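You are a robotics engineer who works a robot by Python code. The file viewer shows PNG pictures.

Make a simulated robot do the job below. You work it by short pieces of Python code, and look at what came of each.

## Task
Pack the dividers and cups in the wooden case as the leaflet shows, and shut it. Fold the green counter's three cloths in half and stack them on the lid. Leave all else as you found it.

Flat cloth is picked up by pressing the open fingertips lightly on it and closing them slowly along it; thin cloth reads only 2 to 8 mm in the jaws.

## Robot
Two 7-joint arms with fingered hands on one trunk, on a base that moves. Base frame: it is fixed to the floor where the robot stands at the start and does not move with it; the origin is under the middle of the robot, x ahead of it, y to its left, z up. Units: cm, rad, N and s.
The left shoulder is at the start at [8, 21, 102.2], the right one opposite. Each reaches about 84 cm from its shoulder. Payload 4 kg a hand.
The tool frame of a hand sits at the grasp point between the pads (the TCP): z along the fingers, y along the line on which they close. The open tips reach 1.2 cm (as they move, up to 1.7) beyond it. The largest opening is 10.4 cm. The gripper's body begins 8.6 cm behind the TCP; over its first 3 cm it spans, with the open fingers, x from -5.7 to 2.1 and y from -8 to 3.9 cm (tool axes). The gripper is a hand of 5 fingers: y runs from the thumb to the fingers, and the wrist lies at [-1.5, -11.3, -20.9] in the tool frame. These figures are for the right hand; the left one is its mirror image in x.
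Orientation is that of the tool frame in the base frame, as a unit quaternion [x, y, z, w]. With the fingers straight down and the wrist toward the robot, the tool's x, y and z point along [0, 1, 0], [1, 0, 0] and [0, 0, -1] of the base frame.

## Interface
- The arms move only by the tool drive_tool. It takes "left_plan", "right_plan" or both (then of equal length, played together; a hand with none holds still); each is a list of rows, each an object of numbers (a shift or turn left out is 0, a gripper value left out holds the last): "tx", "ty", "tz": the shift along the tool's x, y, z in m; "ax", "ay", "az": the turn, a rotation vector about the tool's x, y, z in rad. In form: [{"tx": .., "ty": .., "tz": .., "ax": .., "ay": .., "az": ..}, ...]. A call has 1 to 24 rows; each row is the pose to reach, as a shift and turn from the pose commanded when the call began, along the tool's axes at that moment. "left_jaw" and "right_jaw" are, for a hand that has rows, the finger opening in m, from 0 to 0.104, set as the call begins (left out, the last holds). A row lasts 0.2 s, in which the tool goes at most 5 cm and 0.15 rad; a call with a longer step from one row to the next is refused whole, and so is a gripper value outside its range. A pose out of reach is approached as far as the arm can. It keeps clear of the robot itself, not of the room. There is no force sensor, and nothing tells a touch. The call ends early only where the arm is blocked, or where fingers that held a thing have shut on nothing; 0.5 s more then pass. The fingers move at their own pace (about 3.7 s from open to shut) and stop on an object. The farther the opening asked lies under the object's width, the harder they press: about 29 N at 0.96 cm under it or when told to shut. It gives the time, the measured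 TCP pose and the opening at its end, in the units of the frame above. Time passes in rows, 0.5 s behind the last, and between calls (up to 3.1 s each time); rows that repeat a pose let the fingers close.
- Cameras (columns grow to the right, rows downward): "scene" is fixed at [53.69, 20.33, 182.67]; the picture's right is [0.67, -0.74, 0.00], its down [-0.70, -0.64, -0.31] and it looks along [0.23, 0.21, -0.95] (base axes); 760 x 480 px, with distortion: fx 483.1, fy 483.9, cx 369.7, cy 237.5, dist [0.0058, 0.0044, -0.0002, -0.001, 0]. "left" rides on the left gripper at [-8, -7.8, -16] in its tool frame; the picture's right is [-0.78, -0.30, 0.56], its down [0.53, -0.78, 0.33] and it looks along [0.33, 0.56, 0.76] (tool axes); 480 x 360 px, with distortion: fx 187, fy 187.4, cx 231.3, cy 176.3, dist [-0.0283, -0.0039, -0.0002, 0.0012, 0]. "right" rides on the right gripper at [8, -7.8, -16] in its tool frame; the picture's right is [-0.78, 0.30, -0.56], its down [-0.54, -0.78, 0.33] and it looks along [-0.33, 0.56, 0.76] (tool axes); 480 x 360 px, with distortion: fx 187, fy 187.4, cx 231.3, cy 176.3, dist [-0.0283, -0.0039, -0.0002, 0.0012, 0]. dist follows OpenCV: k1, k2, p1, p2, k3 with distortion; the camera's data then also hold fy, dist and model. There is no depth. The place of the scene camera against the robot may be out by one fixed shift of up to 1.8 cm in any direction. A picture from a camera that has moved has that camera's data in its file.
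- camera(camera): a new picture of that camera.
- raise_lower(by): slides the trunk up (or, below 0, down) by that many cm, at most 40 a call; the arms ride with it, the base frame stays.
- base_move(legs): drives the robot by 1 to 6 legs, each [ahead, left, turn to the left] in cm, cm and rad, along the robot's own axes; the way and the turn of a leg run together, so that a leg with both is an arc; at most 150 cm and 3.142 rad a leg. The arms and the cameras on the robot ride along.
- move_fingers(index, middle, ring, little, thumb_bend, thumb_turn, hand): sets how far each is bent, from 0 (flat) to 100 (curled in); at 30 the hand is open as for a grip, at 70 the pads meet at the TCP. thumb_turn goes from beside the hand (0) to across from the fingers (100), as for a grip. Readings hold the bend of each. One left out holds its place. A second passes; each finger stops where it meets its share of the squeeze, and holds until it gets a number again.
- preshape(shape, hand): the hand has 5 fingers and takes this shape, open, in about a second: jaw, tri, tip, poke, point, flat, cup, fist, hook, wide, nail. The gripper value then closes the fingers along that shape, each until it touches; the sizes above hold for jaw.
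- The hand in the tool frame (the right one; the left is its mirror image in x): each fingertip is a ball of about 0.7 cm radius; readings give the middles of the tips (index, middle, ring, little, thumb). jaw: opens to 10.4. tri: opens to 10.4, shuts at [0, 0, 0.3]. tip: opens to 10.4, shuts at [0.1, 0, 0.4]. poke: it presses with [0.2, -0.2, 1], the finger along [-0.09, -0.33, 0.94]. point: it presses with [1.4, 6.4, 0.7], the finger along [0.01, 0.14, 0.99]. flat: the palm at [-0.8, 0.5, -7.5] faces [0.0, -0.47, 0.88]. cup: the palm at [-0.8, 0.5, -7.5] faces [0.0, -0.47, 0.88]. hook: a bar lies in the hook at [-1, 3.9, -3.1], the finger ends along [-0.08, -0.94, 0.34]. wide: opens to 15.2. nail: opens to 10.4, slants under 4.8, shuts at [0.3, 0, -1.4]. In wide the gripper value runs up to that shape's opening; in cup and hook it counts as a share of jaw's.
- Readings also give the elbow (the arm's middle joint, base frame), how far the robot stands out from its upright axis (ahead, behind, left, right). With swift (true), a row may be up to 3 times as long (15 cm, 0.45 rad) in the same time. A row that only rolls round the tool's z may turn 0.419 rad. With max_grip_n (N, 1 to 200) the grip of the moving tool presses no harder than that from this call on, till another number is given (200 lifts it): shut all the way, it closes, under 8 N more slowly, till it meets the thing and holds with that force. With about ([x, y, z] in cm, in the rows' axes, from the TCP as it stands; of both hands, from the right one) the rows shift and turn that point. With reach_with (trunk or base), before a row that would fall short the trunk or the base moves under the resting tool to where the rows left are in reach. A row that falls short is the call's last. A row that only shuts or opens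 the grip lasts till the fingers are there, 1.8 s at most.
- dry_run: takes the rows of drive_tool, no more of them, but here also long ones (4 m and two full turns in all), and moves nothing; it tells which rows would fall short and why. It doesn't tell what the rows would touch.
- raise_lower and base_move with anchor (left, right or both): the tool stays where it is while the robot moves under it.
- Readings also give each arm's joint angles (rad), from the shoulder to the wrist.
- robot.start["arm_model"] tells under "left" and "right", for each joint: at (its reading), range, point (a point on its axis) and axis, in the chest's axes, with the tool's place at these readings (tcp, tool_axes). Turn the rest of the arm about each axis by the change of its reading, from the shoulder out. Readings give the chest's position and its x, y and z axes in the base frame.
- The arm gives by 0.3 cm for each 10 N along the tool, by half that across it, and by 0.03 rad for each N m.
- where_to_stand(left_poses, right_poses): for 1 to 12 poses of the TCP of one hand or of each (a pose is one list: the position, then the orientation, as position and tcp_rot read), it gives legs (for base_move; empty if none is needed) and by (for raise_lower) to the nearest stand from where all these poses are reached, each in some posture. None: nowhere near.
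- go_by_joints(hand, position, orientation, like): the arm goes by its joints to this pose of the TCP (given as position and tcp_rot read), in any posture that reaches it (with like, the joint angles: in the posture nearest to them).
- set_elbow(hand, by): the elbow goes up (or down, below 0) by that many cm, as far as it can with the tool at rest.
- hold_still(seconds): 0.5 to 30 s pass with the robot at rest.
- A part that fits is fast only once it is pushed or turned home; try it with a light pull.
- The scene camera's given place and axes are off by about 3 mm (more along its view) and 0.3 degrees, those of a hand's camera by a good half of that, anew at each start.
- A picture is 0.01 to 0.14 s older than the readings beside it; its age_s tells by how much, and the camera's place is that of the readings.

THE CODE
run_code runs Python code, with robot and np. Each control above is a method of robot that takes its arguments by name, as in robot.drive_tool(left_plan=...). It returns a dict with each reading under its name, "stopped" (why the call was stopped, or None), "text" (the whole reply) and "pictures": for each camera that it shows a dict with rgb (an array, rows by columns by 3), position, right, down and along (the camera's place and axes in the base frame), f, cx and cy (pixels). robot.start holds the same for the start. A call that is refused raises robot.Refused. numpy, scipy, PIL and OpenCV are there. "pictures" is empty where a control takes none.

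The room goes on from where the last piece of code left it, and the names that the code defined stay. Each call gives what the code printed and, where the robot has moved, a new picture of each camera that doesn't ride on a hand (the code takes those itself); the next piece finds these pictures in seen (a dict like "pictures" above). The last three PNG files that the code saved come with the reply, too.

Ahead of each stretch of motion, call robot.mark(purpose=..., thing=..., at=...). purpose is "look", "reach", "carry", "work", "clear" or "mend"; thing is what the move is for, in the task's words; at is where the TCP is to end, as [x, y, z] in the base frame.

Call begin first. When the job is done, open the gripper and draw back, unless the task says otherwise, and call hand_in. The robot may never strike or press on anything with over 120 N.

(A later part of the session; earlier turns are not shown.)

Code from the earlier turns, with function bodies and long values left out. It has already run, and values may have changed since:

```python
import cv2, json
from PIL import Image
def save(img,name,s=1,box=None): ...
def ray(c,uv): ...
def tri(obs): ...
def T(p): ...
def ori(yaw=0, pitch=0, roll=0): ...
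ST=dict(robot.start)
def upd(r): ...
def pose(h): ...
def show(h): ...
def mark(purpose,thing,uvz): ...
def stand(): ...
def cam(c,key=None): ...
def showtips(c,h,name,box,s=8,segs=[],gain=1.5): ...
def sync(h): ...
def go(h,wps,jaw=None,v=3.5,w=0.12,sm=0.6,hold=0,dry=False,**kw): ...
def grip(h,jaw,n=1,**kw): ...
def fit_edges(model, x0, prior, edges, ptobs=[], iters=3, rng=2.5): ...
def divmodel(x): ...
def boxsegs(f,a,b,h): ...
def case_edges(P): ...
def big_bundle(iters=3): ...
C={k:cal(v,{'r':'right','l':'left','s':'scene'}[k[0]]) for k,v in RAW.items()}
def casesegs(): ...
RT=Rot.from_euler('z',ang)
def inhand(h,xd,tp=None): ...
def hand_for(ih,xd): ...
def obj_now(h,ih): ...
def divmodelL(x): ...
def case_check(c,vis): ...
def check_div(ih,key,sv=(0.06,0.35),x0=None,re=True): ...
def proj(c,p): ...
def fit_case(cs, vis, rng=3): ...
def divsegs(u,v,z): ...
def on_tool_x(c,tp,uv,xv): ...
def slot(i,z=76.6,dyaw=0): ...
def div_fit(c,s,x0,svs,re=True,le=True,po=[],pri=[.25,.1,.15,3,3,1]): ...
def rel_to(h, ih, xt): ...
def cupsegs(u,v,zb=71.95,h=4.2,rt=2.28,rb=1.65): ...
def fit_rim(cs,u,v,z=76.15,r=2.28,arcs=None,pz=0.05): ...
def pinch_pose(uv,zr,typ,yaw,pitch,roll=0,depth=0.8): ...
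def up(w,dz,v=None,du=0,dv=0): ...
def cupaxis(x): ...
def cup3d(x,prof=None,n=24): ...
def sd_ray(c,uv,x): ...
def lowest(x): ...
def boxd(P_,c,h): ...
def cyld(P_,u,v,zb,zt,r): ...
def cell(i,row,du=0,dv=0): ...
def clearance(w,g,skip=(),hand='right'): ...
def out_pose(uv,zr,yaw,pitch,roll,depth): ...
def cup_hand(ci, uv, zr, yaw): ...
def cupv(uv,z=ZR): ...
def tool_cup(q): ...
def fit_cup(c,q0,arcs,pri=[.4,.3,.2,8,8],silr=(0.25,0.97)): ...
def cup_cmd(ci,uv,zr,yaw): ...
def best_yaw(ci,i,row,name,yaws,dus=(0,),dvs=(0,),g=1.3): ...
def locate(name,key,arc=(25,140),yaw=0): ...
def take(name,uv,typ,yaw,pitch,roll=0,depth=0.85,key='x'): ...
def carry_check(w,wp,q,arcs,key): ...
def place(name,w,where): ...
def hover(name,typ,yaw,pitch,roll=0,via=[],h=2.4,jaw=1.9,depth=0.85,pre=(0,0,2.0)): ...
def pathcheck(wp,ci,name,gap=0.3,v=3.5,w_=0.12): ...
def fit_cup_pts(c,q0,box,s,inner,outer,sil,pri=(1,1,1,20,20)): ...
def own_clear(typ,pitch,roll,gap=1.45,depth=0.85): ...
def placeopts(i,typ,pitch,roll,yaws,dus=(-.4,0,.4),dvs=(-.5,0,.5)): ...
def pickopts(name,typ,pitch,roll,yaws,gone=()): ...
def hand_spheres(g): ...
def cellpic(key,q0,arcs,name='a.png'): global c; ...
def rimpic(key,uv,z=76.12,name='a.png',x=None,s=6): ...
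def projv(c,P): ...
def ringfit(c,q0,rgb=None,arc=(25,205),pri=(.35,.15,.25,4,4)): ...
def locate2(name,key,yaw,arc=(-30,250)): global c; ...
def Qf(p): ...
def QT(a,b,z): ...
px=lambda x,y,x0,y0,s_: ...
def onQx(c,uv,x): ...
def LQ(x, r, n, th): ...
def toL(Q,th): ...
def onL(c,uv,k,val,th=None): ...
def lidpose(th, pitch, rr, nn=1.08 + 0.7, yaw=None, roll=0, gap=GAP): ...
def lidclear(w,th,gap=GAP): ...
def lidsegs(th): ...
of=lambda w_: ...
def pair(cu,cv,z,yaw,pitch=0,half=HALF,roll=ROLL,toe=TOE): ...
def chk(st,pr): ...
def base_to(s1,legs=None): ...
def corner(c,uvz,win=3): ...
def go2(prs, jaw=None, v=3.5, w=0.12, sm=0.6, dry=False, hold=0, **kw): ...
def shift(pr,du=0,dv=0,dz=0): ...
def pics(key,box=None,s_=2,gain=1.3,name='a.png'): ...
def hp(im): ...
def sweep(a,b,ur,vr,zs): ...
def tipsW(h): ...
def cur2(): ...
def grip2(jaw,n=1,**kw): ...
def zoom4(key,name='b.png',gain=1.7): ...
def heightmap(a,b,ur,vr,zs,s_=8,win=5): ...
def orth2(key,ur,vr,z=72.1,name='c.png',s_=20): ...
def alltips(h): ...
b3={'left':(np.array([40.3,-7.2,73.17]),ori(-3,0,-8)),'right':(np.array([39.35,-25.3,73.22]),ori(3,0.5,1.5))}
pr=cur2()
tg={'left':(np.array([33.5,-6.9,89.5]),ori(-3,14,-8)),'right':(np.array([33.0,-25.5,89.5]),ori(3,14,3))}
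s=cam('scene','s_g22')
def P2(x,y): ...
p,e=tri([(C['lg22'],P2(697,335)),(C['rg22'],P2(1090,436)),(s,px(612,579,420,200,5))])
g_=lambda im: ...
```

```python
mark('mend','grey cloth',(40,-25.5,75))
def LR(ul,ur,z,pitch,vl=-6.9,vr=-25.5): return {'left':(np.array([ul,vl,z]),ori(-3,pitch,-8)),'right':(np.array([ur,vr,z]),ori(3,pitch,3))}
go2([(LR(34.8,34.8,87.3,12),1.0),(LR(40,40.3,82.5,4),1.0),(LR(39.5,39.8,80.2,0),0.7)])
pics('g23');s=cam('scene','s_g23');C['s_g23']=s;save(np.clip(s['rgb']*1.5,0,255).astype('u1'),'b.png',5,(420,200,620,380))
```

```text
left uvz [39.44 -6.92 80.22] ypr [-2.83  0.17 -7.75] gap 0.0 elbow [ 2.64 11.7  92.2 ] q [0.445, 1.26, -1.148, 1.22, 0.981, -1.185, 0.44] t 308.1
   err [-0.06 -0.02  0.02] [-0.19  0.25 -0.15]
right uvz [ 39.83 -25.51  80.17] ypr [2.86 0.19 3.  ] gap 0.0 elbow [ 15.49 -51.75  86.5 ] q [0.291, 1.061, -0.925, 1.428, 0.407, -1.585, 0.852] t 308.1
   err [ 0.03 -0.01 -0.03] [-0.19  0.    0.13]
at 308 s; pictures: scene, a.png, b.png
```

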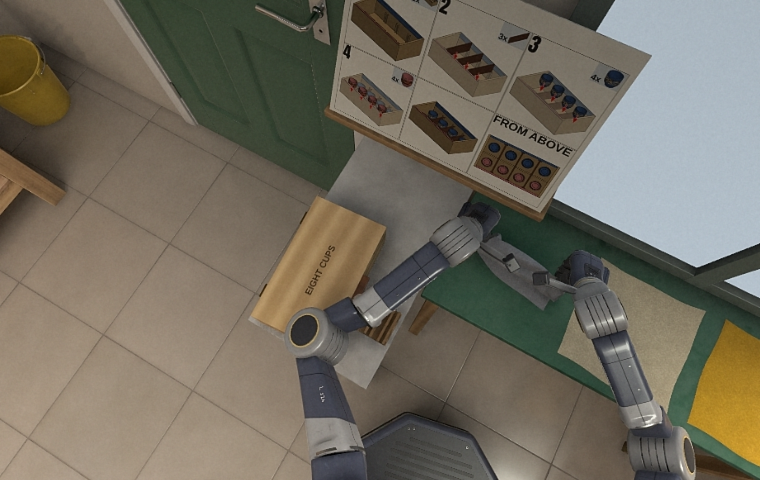

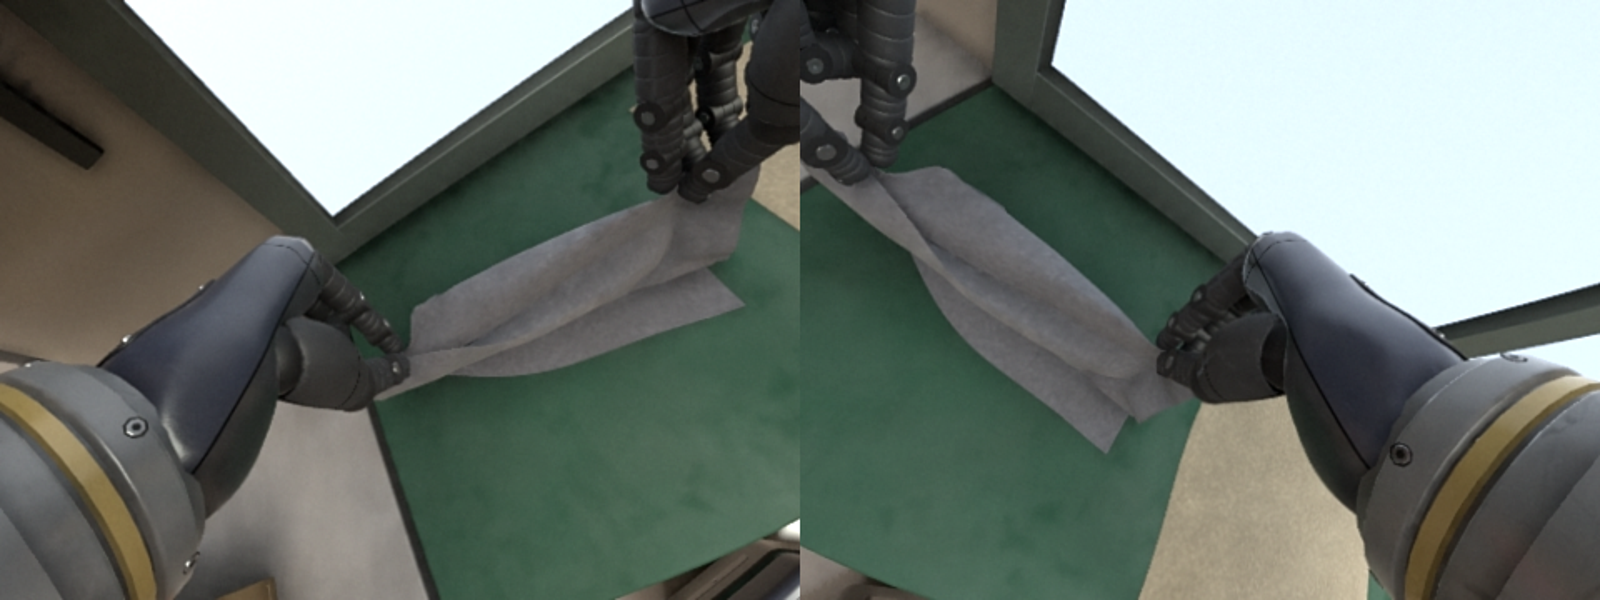

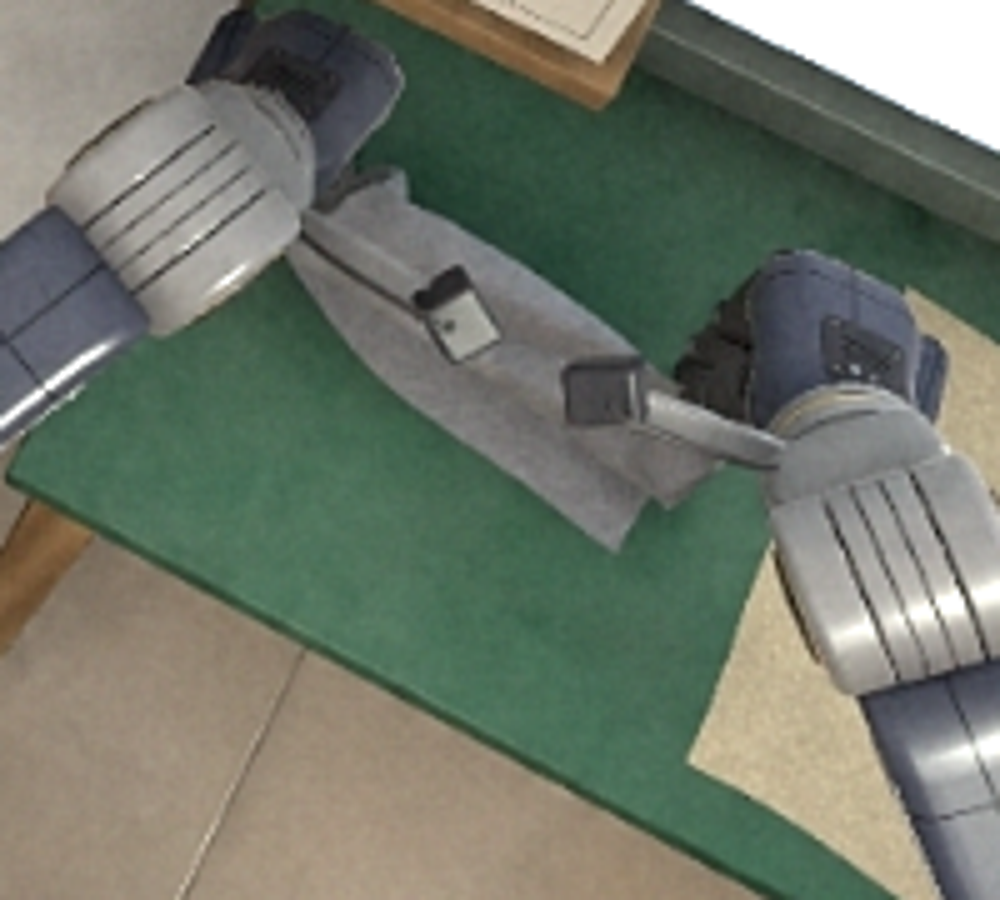

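```python
mark('mend','grey cloth',(29,-25.5,100))
go2([(LR(37,37,85,8),1.6),(LR(29,29,90.5,25),2.0)])
r=upd(robot.raise_lower(by=10));sync('left');sync('right');show('left');show('right');print(stand())
st=tuple(stand())
chk(st,{'right':(np.array([28,-20,116.]),ori(10,35,3)),'left':(np.array([28,-19,91.]),ori(-5,15,-60))})
chk(st,{'left':(np.array([28,-18,119.]),ori(-10,35,-20)),'right':(np.array([28,-22,95.]),ori(10,15,60))})
pics('g24')
```

```text
left uvz [28.9  -6.86 90.48] ypr [-2.76 25.15 -8.16] gap 0.0 elbow [-7.3  16.96 88.2 ] q [0.85, 1.11, -1.141, 1.997, 0.719, -1.164, 0.674] t 310.7
   err [-0.1   0.04 -0.02] [-0.18 -0.05 -0.2 ]
right uvz [ 28.9  -25.48  90.5 ] ypr [ 2.85 24.83  2.91] gap 0.0 elbow [ 15.5  -52.58  86.8 ] q [0.316, 1.059, -1.096, 2.061, 0.073, -1.895, 1.08] t 310.7
   err [-0.1   0.02  0.  ] [ 0.16 -0.15  0.14]
left uvz [ 28.99  -6.85 100.43] ypr [-2.74 24.98 -8.31] gap 0.0 elbow [-7.28 17.06 98.3 ] q [0.85, 1.119, -1.147, 1.993, 0.724, -1.159, 0.677] t 312.7
right uvz [ 28.98 -25.46 100.46] ypr [ 2.9  25.12  3.12] gap 0.0 elbow [ 15.58 -52.7   96.9 ] q [0.323, 1.065, -1.107, 2.065, 0.075, -1.89, 1.093] t 312.7
[-21.8  -29.13   0.21 112.19]
    ('r', 0.0, 'marg', 0.56, 'q', [-1.2, 1.2, 0.5, 1.9, -1.0, -1.4, -0.2], 'elb', [-5.0, -21.0, 100.0])
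    ('l', 0.0, 'marg', 0.97, 'q', [0.7, 0.5, -0.9, 1.6, 1.4, -1.0, 0.1], 'elb', [-11.0, 4.0, 85.0])
    ('l', 0.0, 'marg', 0.69, 'q', [0.6, 1.5, -0.8, 1.9, 1.0, -1.2, 0.8], 'elb', [2.0, 15.0, 108.0])
    ('r', 0.0, 'marg', 0.62, 'q', [0.7, 0.3, -0.8, 1.9, 0.9, -1.0, 0.5], 'elb', [-4.0, -53.0, 83.0])
at 313 s; pictures: scene, a.png
```

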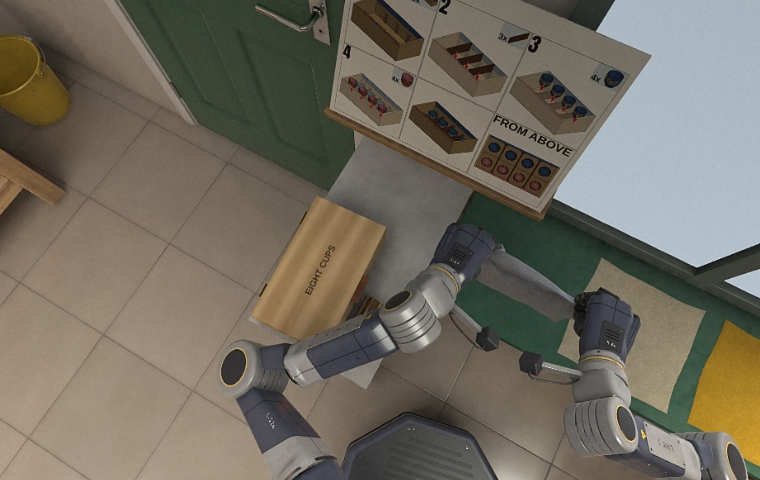

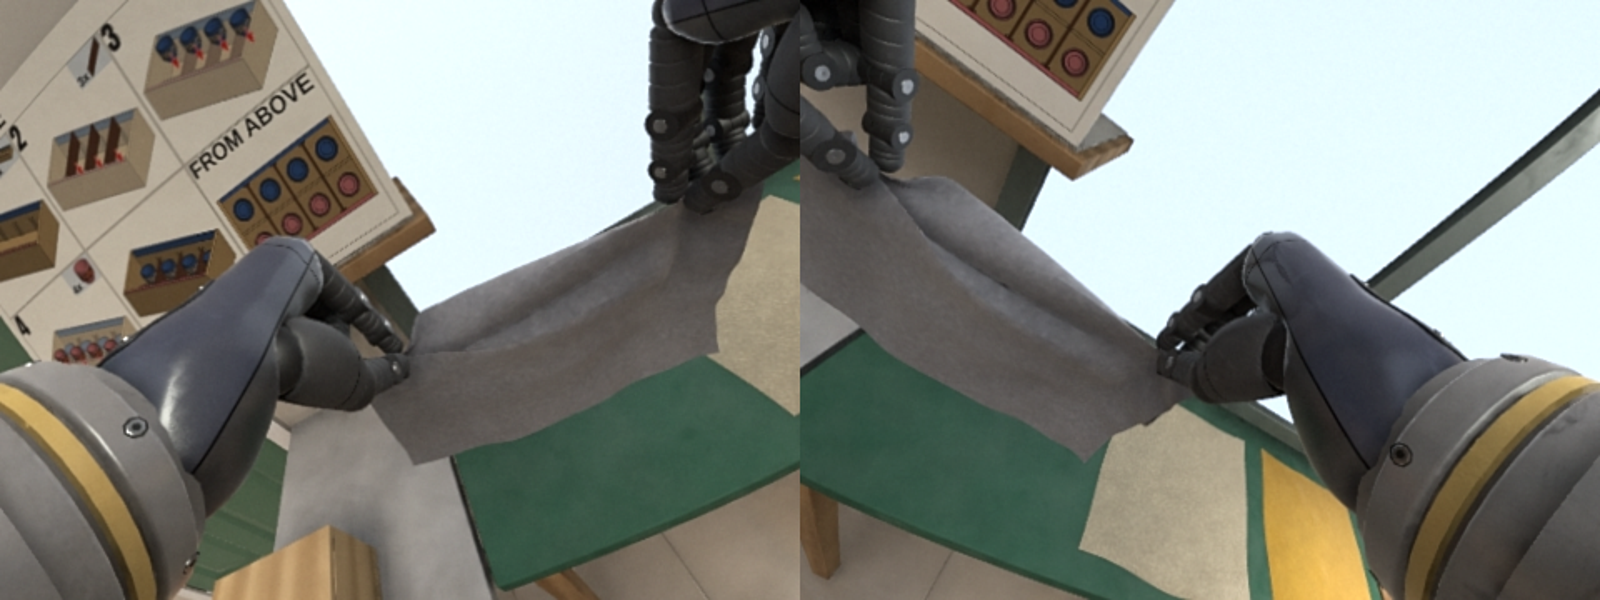

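```python
t1={'right':(np.array([31,-24.5,114.]),ori(8,35,8)),'left':(np.array([31,-15,98.5]),ori(-4,18,-48))}
mid={'right':(np.array([30,-25.5,107.5]),ori(5,30,6)),'left':(np.array([30,-9.5,99.]),ori(-3,22,-28))}
r_=go2([mid,t1],dry=True)
if 'every row' in r_['text']:
    go2([mid,t1],v=2.2)
    w=t1['left']
    go('left',[up(w,0.2,0.08),((30,-11,97),ori(-4,16,-55),1.5),((29.5,-12,91),ori(-5,12,-62),2)],jaw=5.5)
    r=upd(robot.hold_still(seconds=1.0))
    pics('g25');s=cam('scene','s_g25');C['s_g25']=s;save(np.clip(s['rgb']*1.5,0,255).astype('u1'),'b.png',4,(450,200,700,400))
```

```text
DRY 8 rows: every row is in reach
left uvz [ 30.95 -15.06  98.58] ypr [ -4.26  18.17 -47.57] gap 0.0 elbow [-7.02 12.99 93.1 ] q [0.757, 0.909, -1.063, 1.672, 1.367, -0.874, 0.372] t 315.4
   err [-0.05 -0.06  0.08] [0.07 0.34 0.3 ]
right uvz [ 30.98 -24.51 114.04] ypr [ 8.36 34.92  7.94] gap 0.0 elbow [ 18.6  -51.67 103.3 ] q [0.286, 1.314, -0.812, 2.014, 0.274, -1.813, 0.929] t 315.4
   err [-0.02 -0.01  0.04] [ 0.12  0.15 -0.28]
left uvz [ 29.52 -11.99  91.03] ypr [ -5.1   12.26 -61.75] gap 5.59 elbow [-10.68   9.75  88.6 ] q [0.824, 0.698, -1.021, 1.436, 1.703, -0.995, -0.023] t 318.9
   err [0.02 0.01 0.03] [-0.04  0.23  0.27]
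at 320 s; pictures: scene, a.png, b.png
```

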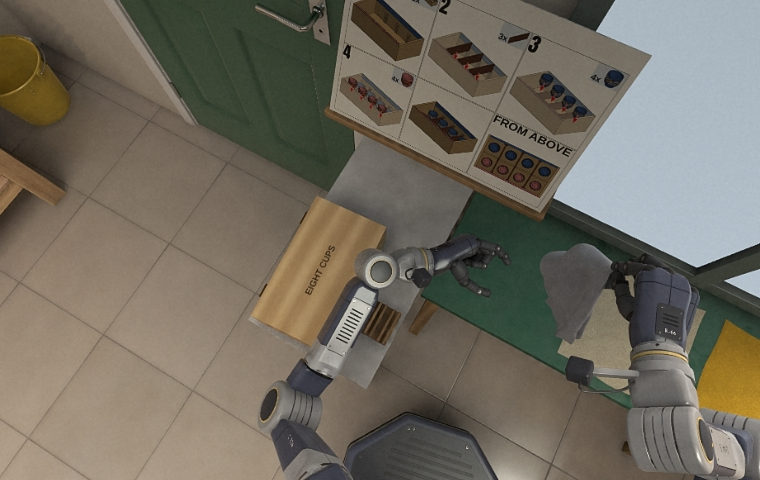

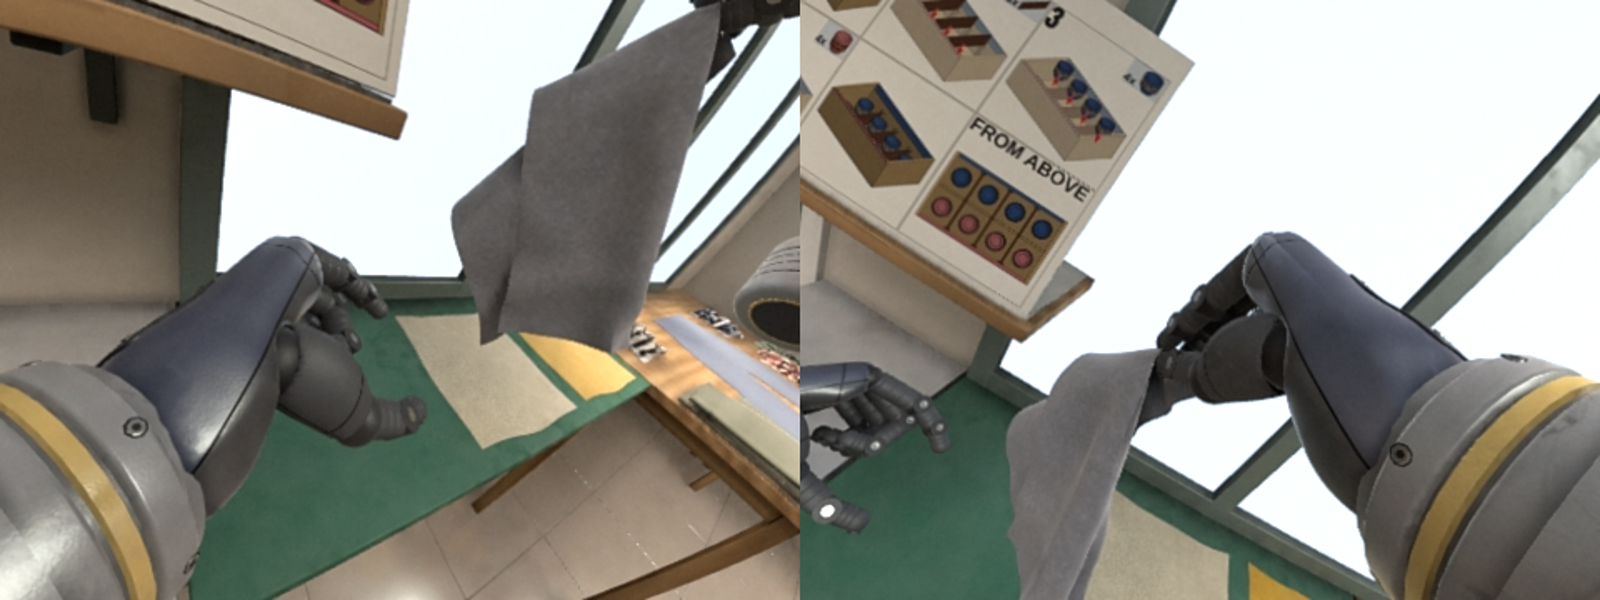

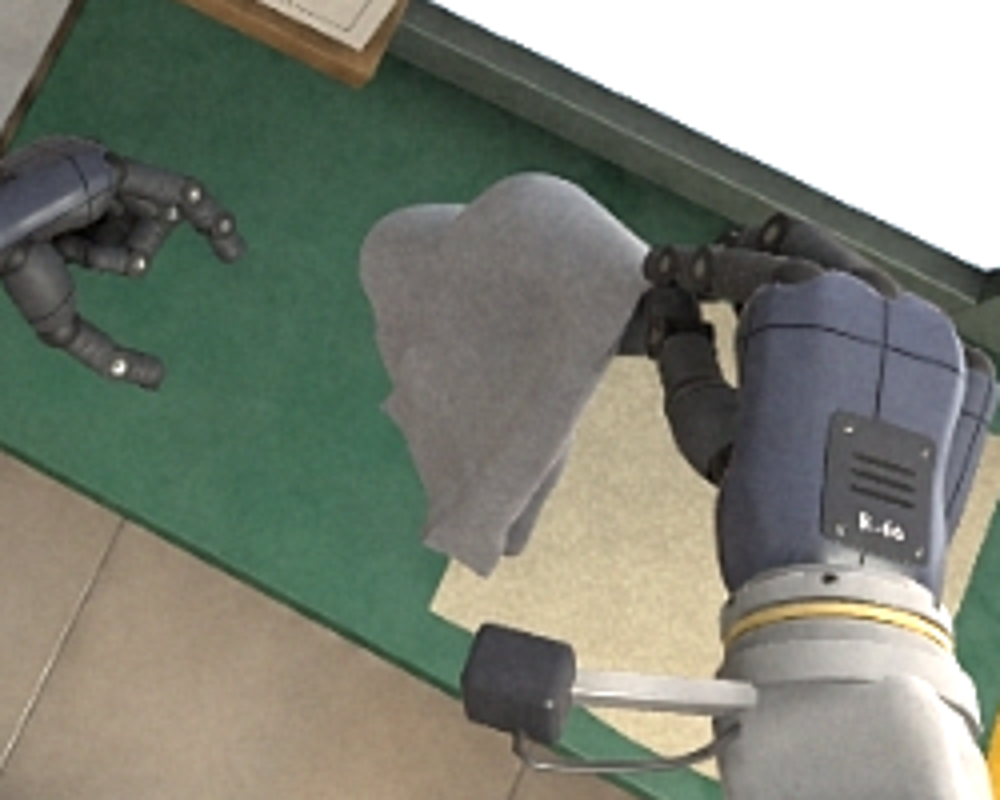

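```python
L_=C['lg25'];R2=C['rg25']
g_=lambda im,k=2.0:np.clip((im.astype(float)-10)*k,0,255).astype('u1')
Image.fromarray(cv2.resize(g_(L_['rgb'],1.7)[0:230,260:450],None,fx=5,fy=5,interpolation=cv2.INTER_CUBIC)).save('a.png')
save(g_(s['rgb']),'b.png',9,(530,235,630,355))
for a_ in [(481,345),(613,352),(497,335),(631,338)]:
    for b_ in [(487,577),(425,543),(382,407),(520,555)]:
        p,e=tri([(L_,P2(*a_)),(s,px(*b_,450,200,4))])
        if abs(np.array(e)).max()<4: print(a_,b_,T(p),e,'d',np.linalg.norm(p-pose('right')[0]).round(1),'in right cam',(proj(R2,p)/0.6+[800,0]).round(0))
```

```text
(481, 345) (382, 407) [ 30.18 -22.74  89.11] [array([0., 0.]), array([-0., -0.])] d 25.0 in right cam [1011.  541.]
(613, 352) (487, 577) [ 23.83 -28.67  93.86] [array([0.5, 0.7]), array([ 0.2, -0.5])] d 21.8 in right cam [1056.  645.]
(613, 352) (425, 543) [ 23.43 -25.38  95.04] [array([-0.1, -0.1]), array([-0.,  0.])] d 20.5 in right cam [1015.  625.]
(497, 335) (382, 407) [ 29.41 -22.27  91.2 ] [array([-0.2, -0.3]), array([-0.1,  0.2])] d 23.0 in right cam [1008.  536.]
(631, 338) (487, 577) [ 23.45 -28.12  95.67] [array([1.4, 1.7]), array([ 0.5, -1.3])] d 20.2 in right cam [1056.  640.]
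(631, 338) (425, 543) [ 23.11 -24.94  96.62] [array([0.8, 1. ]), array([ 0.3, -0.7])] d 19.2 in right cam [1013.  620.]
(631, 338) (520, 555) [ 24.3  -29.03  95.59] [array([-2.8, -3.4]), array([-1.2,  2.6])] d 20.2 in right cam [1074.  630.]
at 320 s; pictures: a.png, b.png
```

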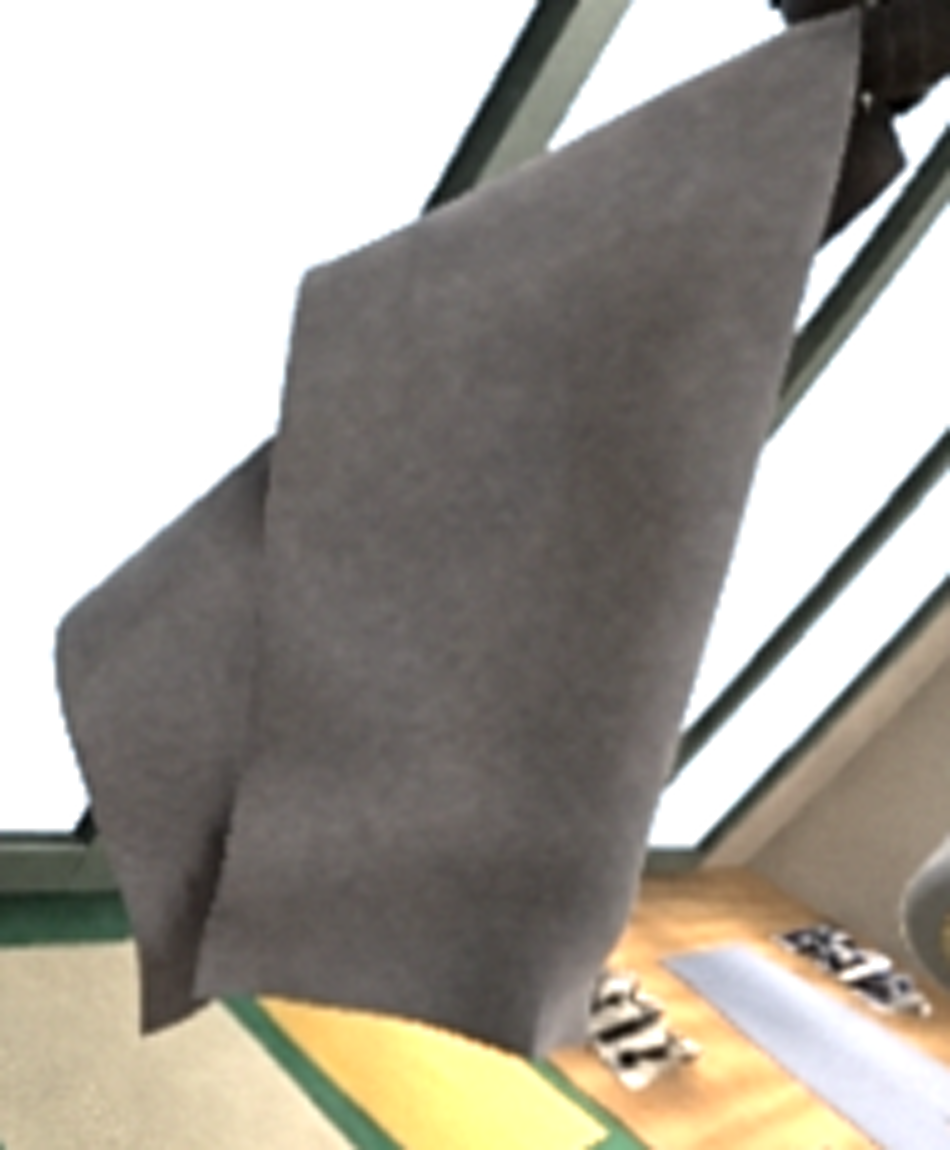

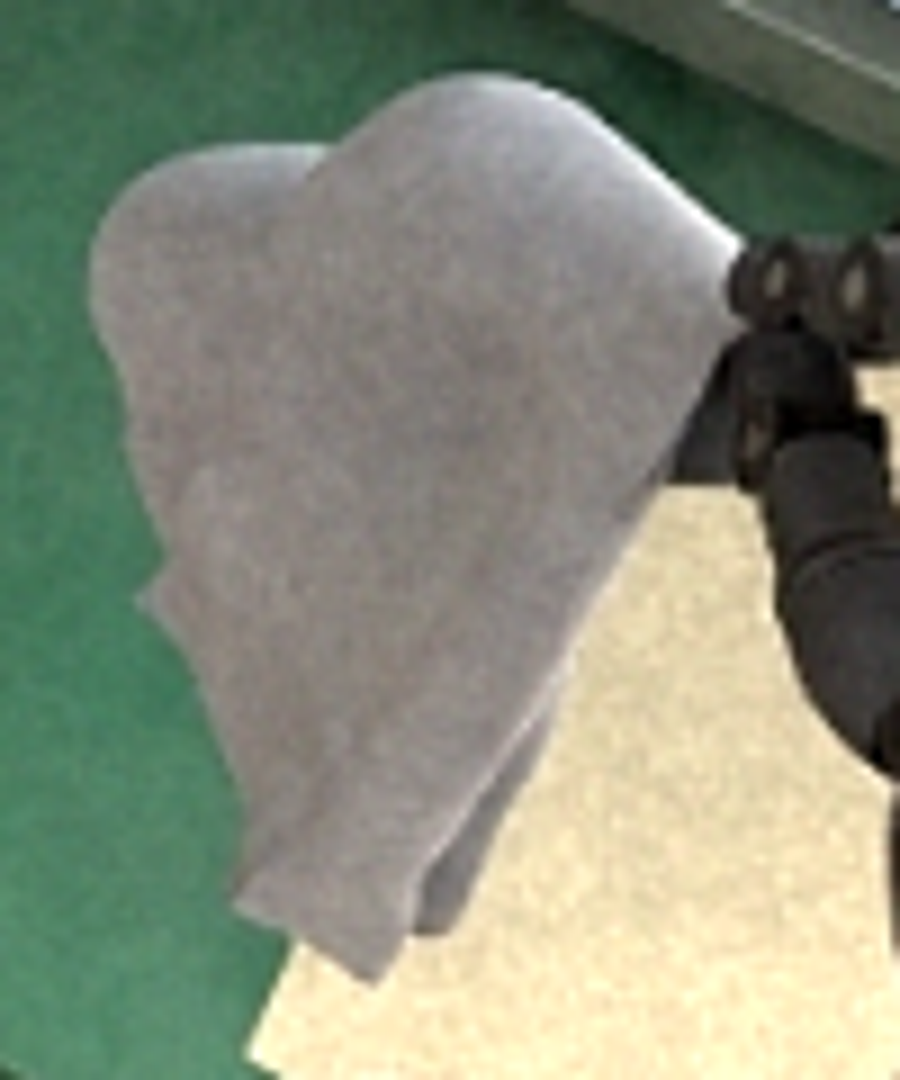

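```python
tip=tri([(L_,px(143,1035,260,0,5)),(s,px(137,602,530,235,9))]);print(T(tip[0]),tip[1]);tip=tip[0]
bul=tri([(L_,px(58,640,260,0,5)),(s,px(90,270,530,235,9)),(R2,P2(1007,440))]);print('bulge',T(bul[0]),bul[1],np.linalg.norm(bul[0]-tip))
def cands(uv,dist):
    d=ray(L_,uv);o=L_['position'];b=d@(tip-o);h=b*b-(tip-o)@(tip-o)+dist**2
    return [o+d*(b+sg*np.sqrt(max(h,0))) for sg in(-1,1)]
for dist in (3,4,5): print('A',dist,[T(p) for p in cands(px(135,935,260,0,5),dist)])
for dist in (2.2,3,4): print('B',dist,[T(p) for p in cands(px(215,997,260,0,5),dist)])
print(T(L_['position']))
Image.fromarray(cv2.resize(g_(R2['rgb'],1.7)[200:360,100:240],None,fx=6,fy=6,interpolation=cv2.INTER_CUBIC)).save('a.png')
```

```text
[ 30.15 -22.67  89.15] [array([0.1, 0.2]), array([ 0. , -0.2])]
bulge [ 33.21 -17.21  97.85] [array([ 7.4, 11. ]), array([ 0.1, -2. ]), array([ 0.9, -8.7])] 10.720094547932538
A 3 [array([ 31.83, -22.06,  91.57]), array([ 32.54, -23.31,  90.86])]
A 4 [array([ 30.95, -20.53,  92.44]), array([ 33.41, -24.84,  89.99])]
A 5 [array([ 30.37, -19.51,  93.02]), array([ 33.99, -25.86,  89.41])]
B 2.2 [array([ 29.7 , -23.88,  91.  ]), array([ 29.7 , -23.88,  91.  ])]
B 3 [array([ 29.  , -22.26,  91.89]), array([ 30.41, -25.5 ,  90.11])]
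B 4 [array([ 28.53, -21.17,  92.48]), array([ 30.88, -26.59,  89.51])]
[ 19.68  -0.77 103.67]
at 320 s; pictures: a.png
```

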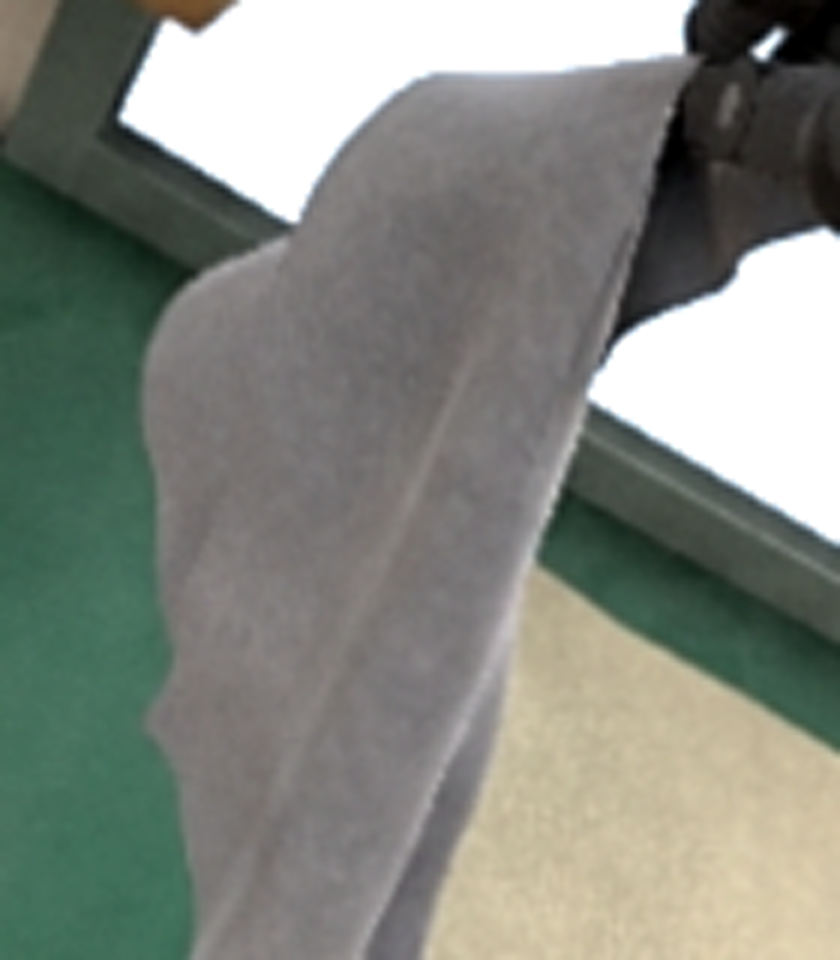

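```python
def at_tip(pt,r,back=0): return (np.array(pt)-RT.inv().apply(r.apply([0,-0.1,0.33+back])),r)
rL=ori(-8,0,-80);ptL=T(tip)+1.25*np.array([0.2,-0.25,0.95])
mark('mend','grey cloth',at_tip(ptL,rL)[0])
wp=[at_tip(ptL,rL,3.5)+(1.5,)]
r_=go('left',wp,dry=True)
if 'every row' in r_['text']:
    go('left',wp)
    L_=cam('left','lg26');C['lg26']=L_;R2=cam('right','rg26');C['rg26']=R2;s=cam('scene','s_g26');C['s_g26']=s
    showtips(L_,'left','a.png',(190,110,370,290),5,[(tuple(T(tip)),tuple(ptL),(255,0,0))],gain=1.5)
    save(g_(s['rgb']),'b.png',8,(490,235,620,355))
```

```text
DRY 7 rows: every row is in reach
left uvz [ 30.99 -19.36  91.06] ypr [ -7.98   0.14 -79.9 ] gap 5.59 elbow [-6.92  7.41 88.6 ] q [0.59, 0.703, -0.986, 1.255, 1.902, -0.963, 0.113] t 322.1
   err [-0.04 -0.1   0.06] [-0.04  0.1   0.14]
a.png box (190, 110, 370, 290) s 5
at 322 s; pictures: scene, a.png, b.png
```

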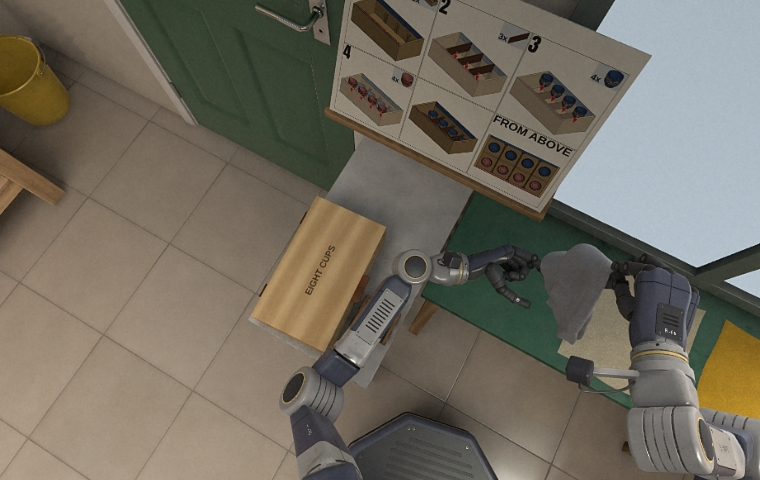

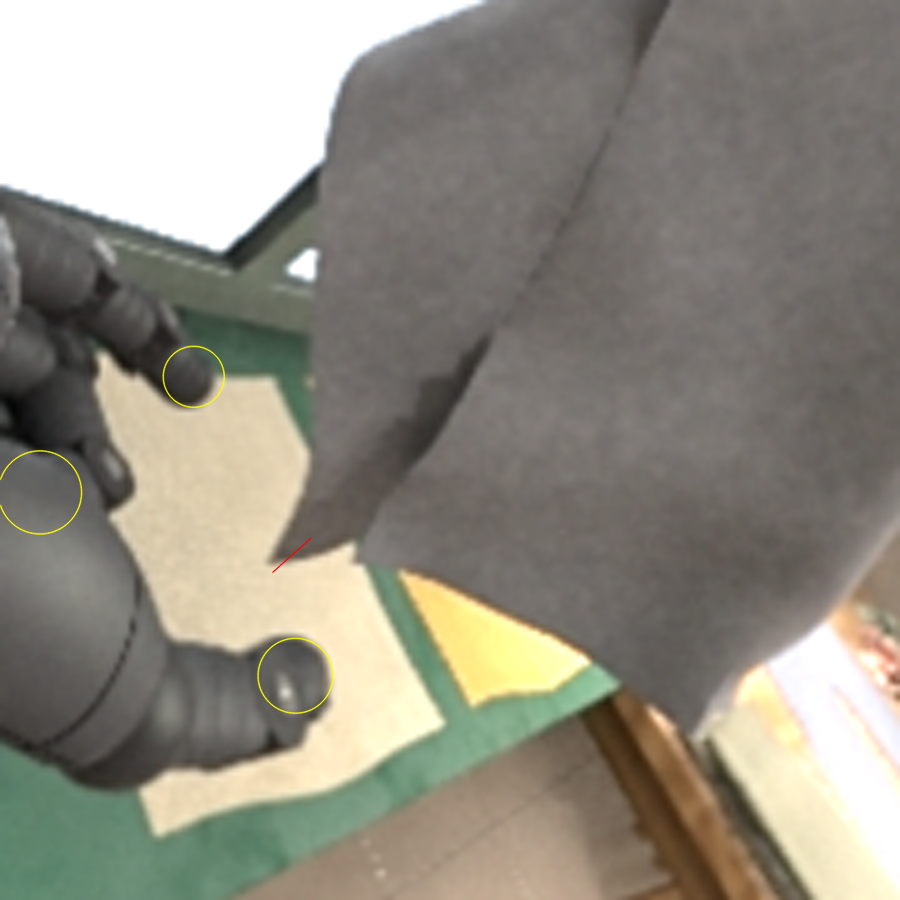

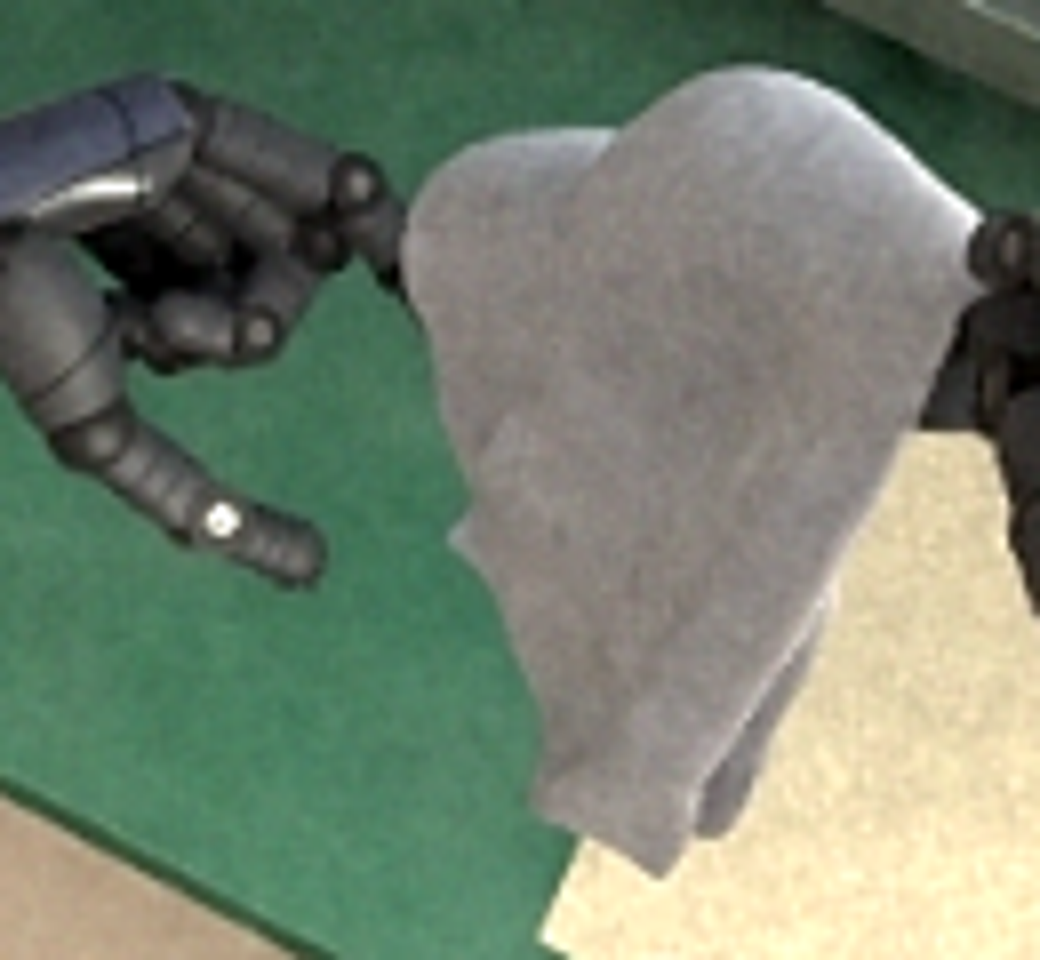

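```python
L0_=C['lg25']
def t3(obs,nm):
    p,e=tri(obs);print(nm,T(p),[x.tolist() for x in e],'d',np.linalg.norm(p-pose('right')[0]).round(1));return p
tip=t3([(L0_,px(143,1035,260,0,5)),(L_,px(268,562,190,110,5))],'tip LL')
tip=t3([(L0_,px(143,1035,260,0,5)),(L_,px(268,562,190,110,5)),(s,px(448,542,490,235,8))],'tip LLS')
f2=t3([(L0_,px(195,997,260,0,5)),(L_,px(355,562,190,110,5))],'2nd LL')
f2=t3([(L0_,px(195,997,260,0,5)),(L_,px(355,562,190,110,5)),(s,px(448,542,490,235,8))],'2nd LLS')
f3=t3([(L0_,px(538,1057,260,0,5)),(L_,px(695,737,190,110,5))],'3rd LL')
for nm,p in(('tip',tip),('2nd',f2)):print(nm,(proj(s,p)-[490,235]+.5)*8,(proj(R2,p)-[100,200]+.5)*6)
```

```text
tip LL [ 30.71 -23.76  88.43] [[-0.0, 0.0], [-0.0, -0.0]] d 25.6
tip LLS [ 30.3  -22.92  88.97] [[-0.1, 0.2], [0.4, 1.4], [0.4, -0.9]] d 25.2
2nd LL [ 29.01 -21.33  92.01] [[0.1, -0.1], [-0.2, 0.1]] d 22.4
2nd LLS [ 29.3  -22.31  91.46] [[0.9, 0.7], [-0.5, -0.6], [-0.1, -0.4]] d 22.8
3rd LL [ 23.37 -24.88  95.14] [[-0.3, 0.3], [0.3, -0.2]] d 20.4
tip [451.71 535.03] [168.32 751.91]
2nd [448.1  539.36] [153.96 734.14]
at 322 s; pictures: none, as the robot has not moved
```

```python
tip=tri([(L0_,px(143,1035,260,0,5)),(L_,px(268,562,190,110,5))])[0]
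ptL=T(tip)+1.3*np.array([0.15,-0.05,0.98])
go('left',[at_tip(ptL,rL,1.8)+(1.0,),at_tip(ptL,rL,0)+(0.8,)])
L1_=L_;L_=cam('left','lg27');C['lg27']=L_;s=cam('scene','s_g27');C['s_g27']=s
showtips(L_,'left','a.png',(190,140,320,270),7,[(tuple(T(tip)),tuple(ptL),(255,0,0))],gain=1.5)
```

```text
left uvz [ 31.05 -23.54  89.77] ypr [ -7.87   0.16 -79.79] gap 5.59 elbow [-6.47  5.86 88.  ] q [0.506, 0.665, -0.993, 1.26, 1.862, -0.871, 0.115] t 323.9
   err [-0.   -0.03  0.01] [-0.16  0.22  0.13]
a.png box (190, 140, 320, 270) s 7
at 324 s; pictures: scene, a.png
```

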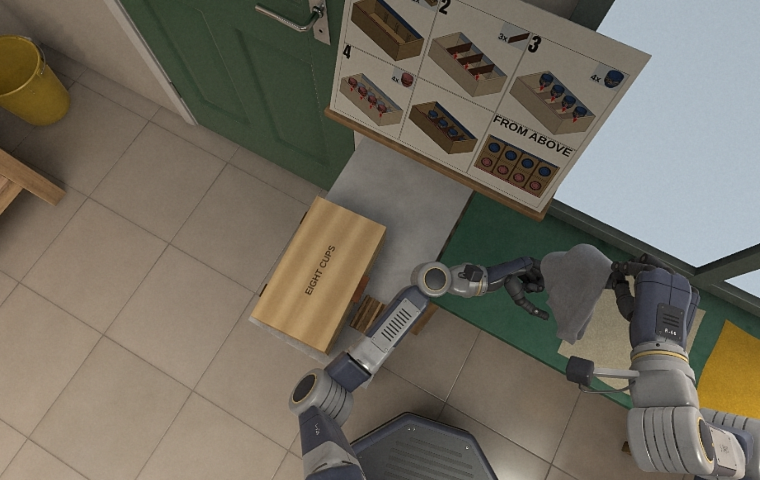

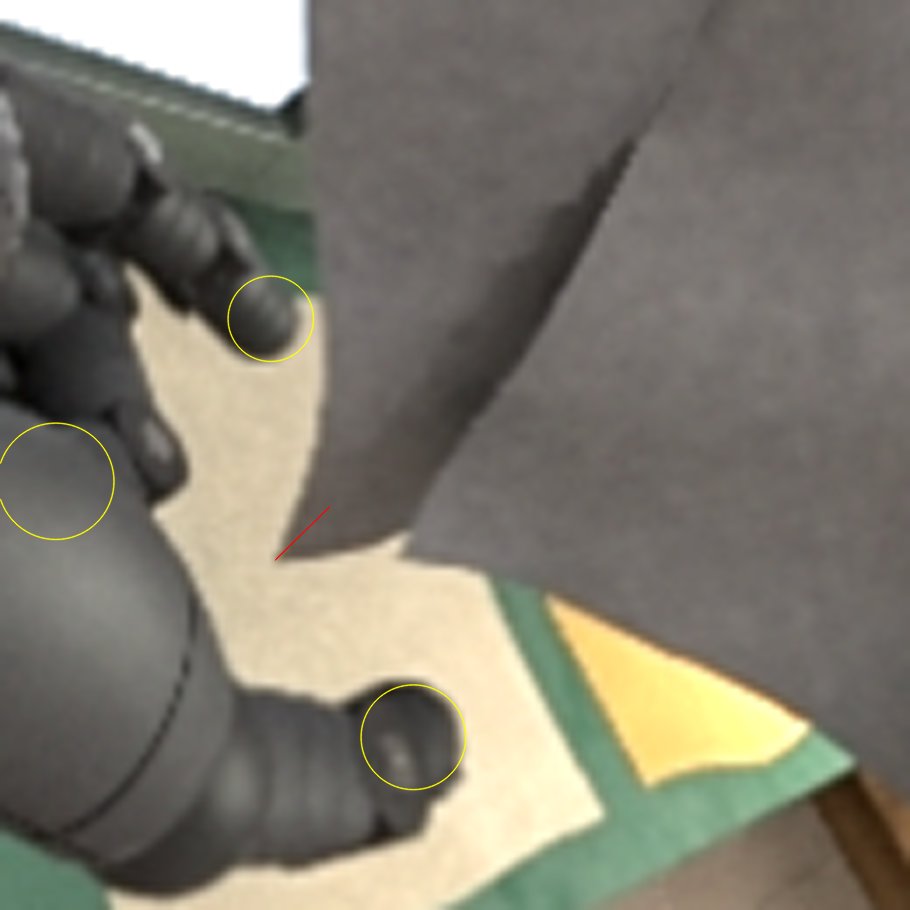

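```python
tp=t3([(L0_,px(143,1035,260,0,5)),(L1_,px(268,562,190,110,5)),(L_,px(275,558,190,140,7))],'tip LLL')
grip('left',0,n=2,max_grip_n=9);print(ST['left_fingertips'])
L_=cam('left','lg28');C['lg28']=L_
showtips(L_,'left','a.png',(190,140,320,270),7,[],gain=1.5)
```

```text
tip LLL [ 30.74 -23.8   88.4 ] [[-0.0, 0.0], [-0.0, -0.1], [-0.0, 0.1]] d 25.7
left uvz [ 31.05 -23.52  89.79] ypr [ -7.87   0.16 -79.79] gap 0.0 elbow [-6.47  5.86 88.  ] q [0.506, 0.665, -0.993, 1.262, 1.862, -0.871, 0.115] t 326.2
   err [-0.01 -0.01  0.03] [-0.16  0.22  0.13]
[[-0.16, 0.49, 0.36], [0.91, -0.34, -4.71], [2.38, -0.75, -5.5], [3.68, -0.81, -6.22], [-0.06, -0.88, 0.38]]
a.png box (190, 140, 320, 270) s 7
at 327 s; pictures: scene, a.png
```

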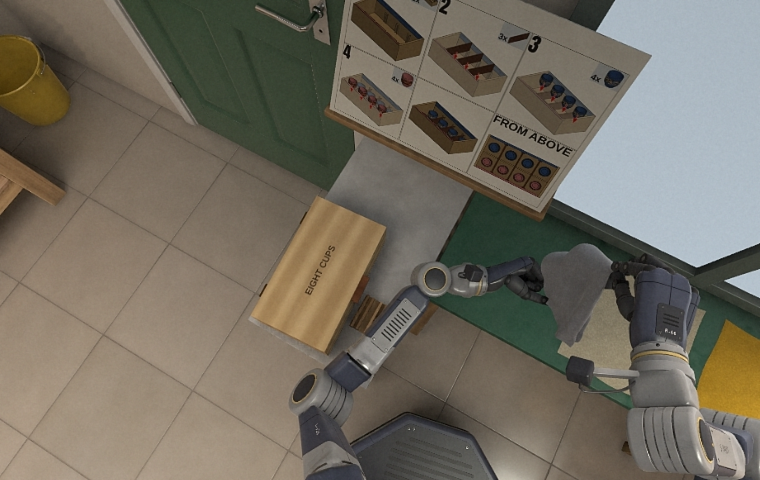

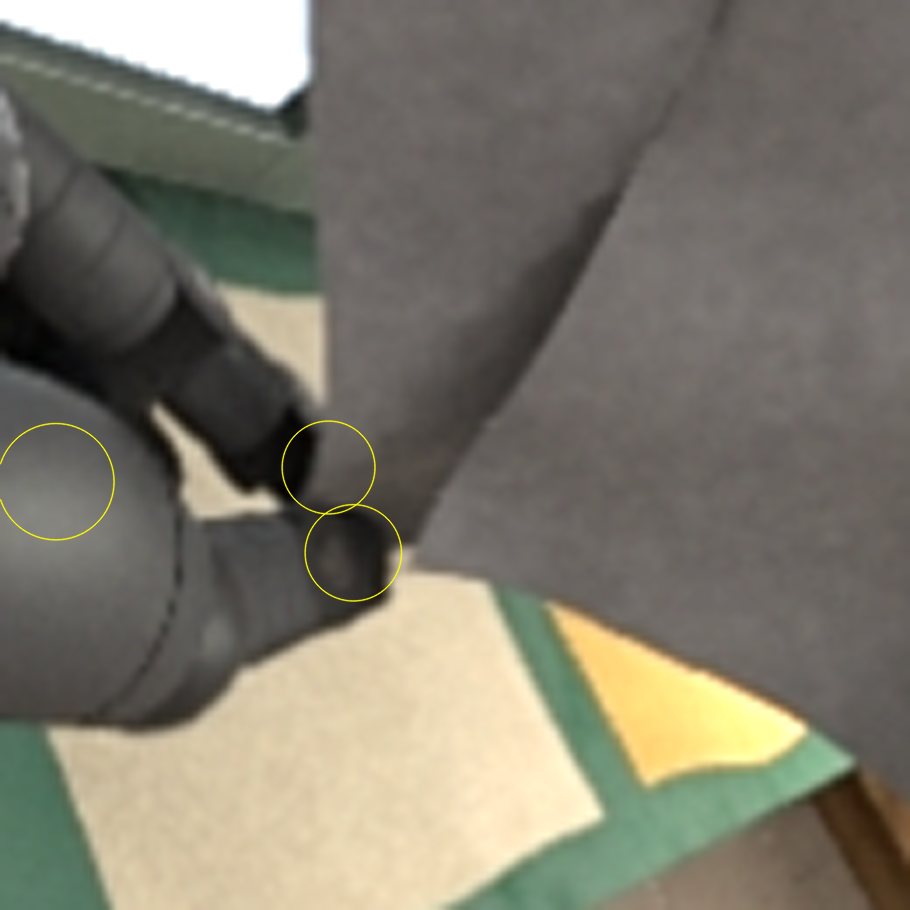

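```python
m1={'left':(np.array([31,-14.5,96.]),ori(-6,6,-62)),'right':(np.array([31,-29,111.]),ori(8,28,18))}
m2={'left':(np.array([31,-12.5,107.]),ori(-6,16,-35)),'right':(np.array([31,-31,106.]),ori(8,18,35))}
m3={'left':(np.array([31,-18,118.]),ori(-6,28,-10)),'right':(np.array([31,-31,102.]),ori(8,8,58))}
r_=go2([m1,m2,m3],dry=True)
if 'every row' in r_['text']:
    go2([m1,m2,m3],v=2.5)
    pics('g29');s=cam('scene','s_g29');C['s_g29']=s;save(g_(s['rgb'],1.6),'b.png',4,(450,200,700,400))
```

```text
DRY 13 rows: every row is in reach
left uvz [ 30.89 -18.23 118.02] ypr [-6.23 28.21 -9.53] gap 0.0 elbow [  2.26  13.95 117.3 ] q [0.518, 1.78, -1.025, 1.735, 1.054, -1.25, 0.972] t 330.9
   err [-0.11 -0.23  0.02] [-0.17  0.36  0.23]
right uvz [ 30.98 -31.09 102.03] ypr [ 7.97  7.86 58.  ] gap 0.0 elbow [  3.47 -55.14  86.  ] q [0.644, 0.586, -0.407, 1.932, 1.066, -1.389, 0.639] t 330.9
   err [-0.02 -0.09  0.03] [ 0.04 -0.01  0.13]
at 331 s; pictures: scene, a.png, b.png
```

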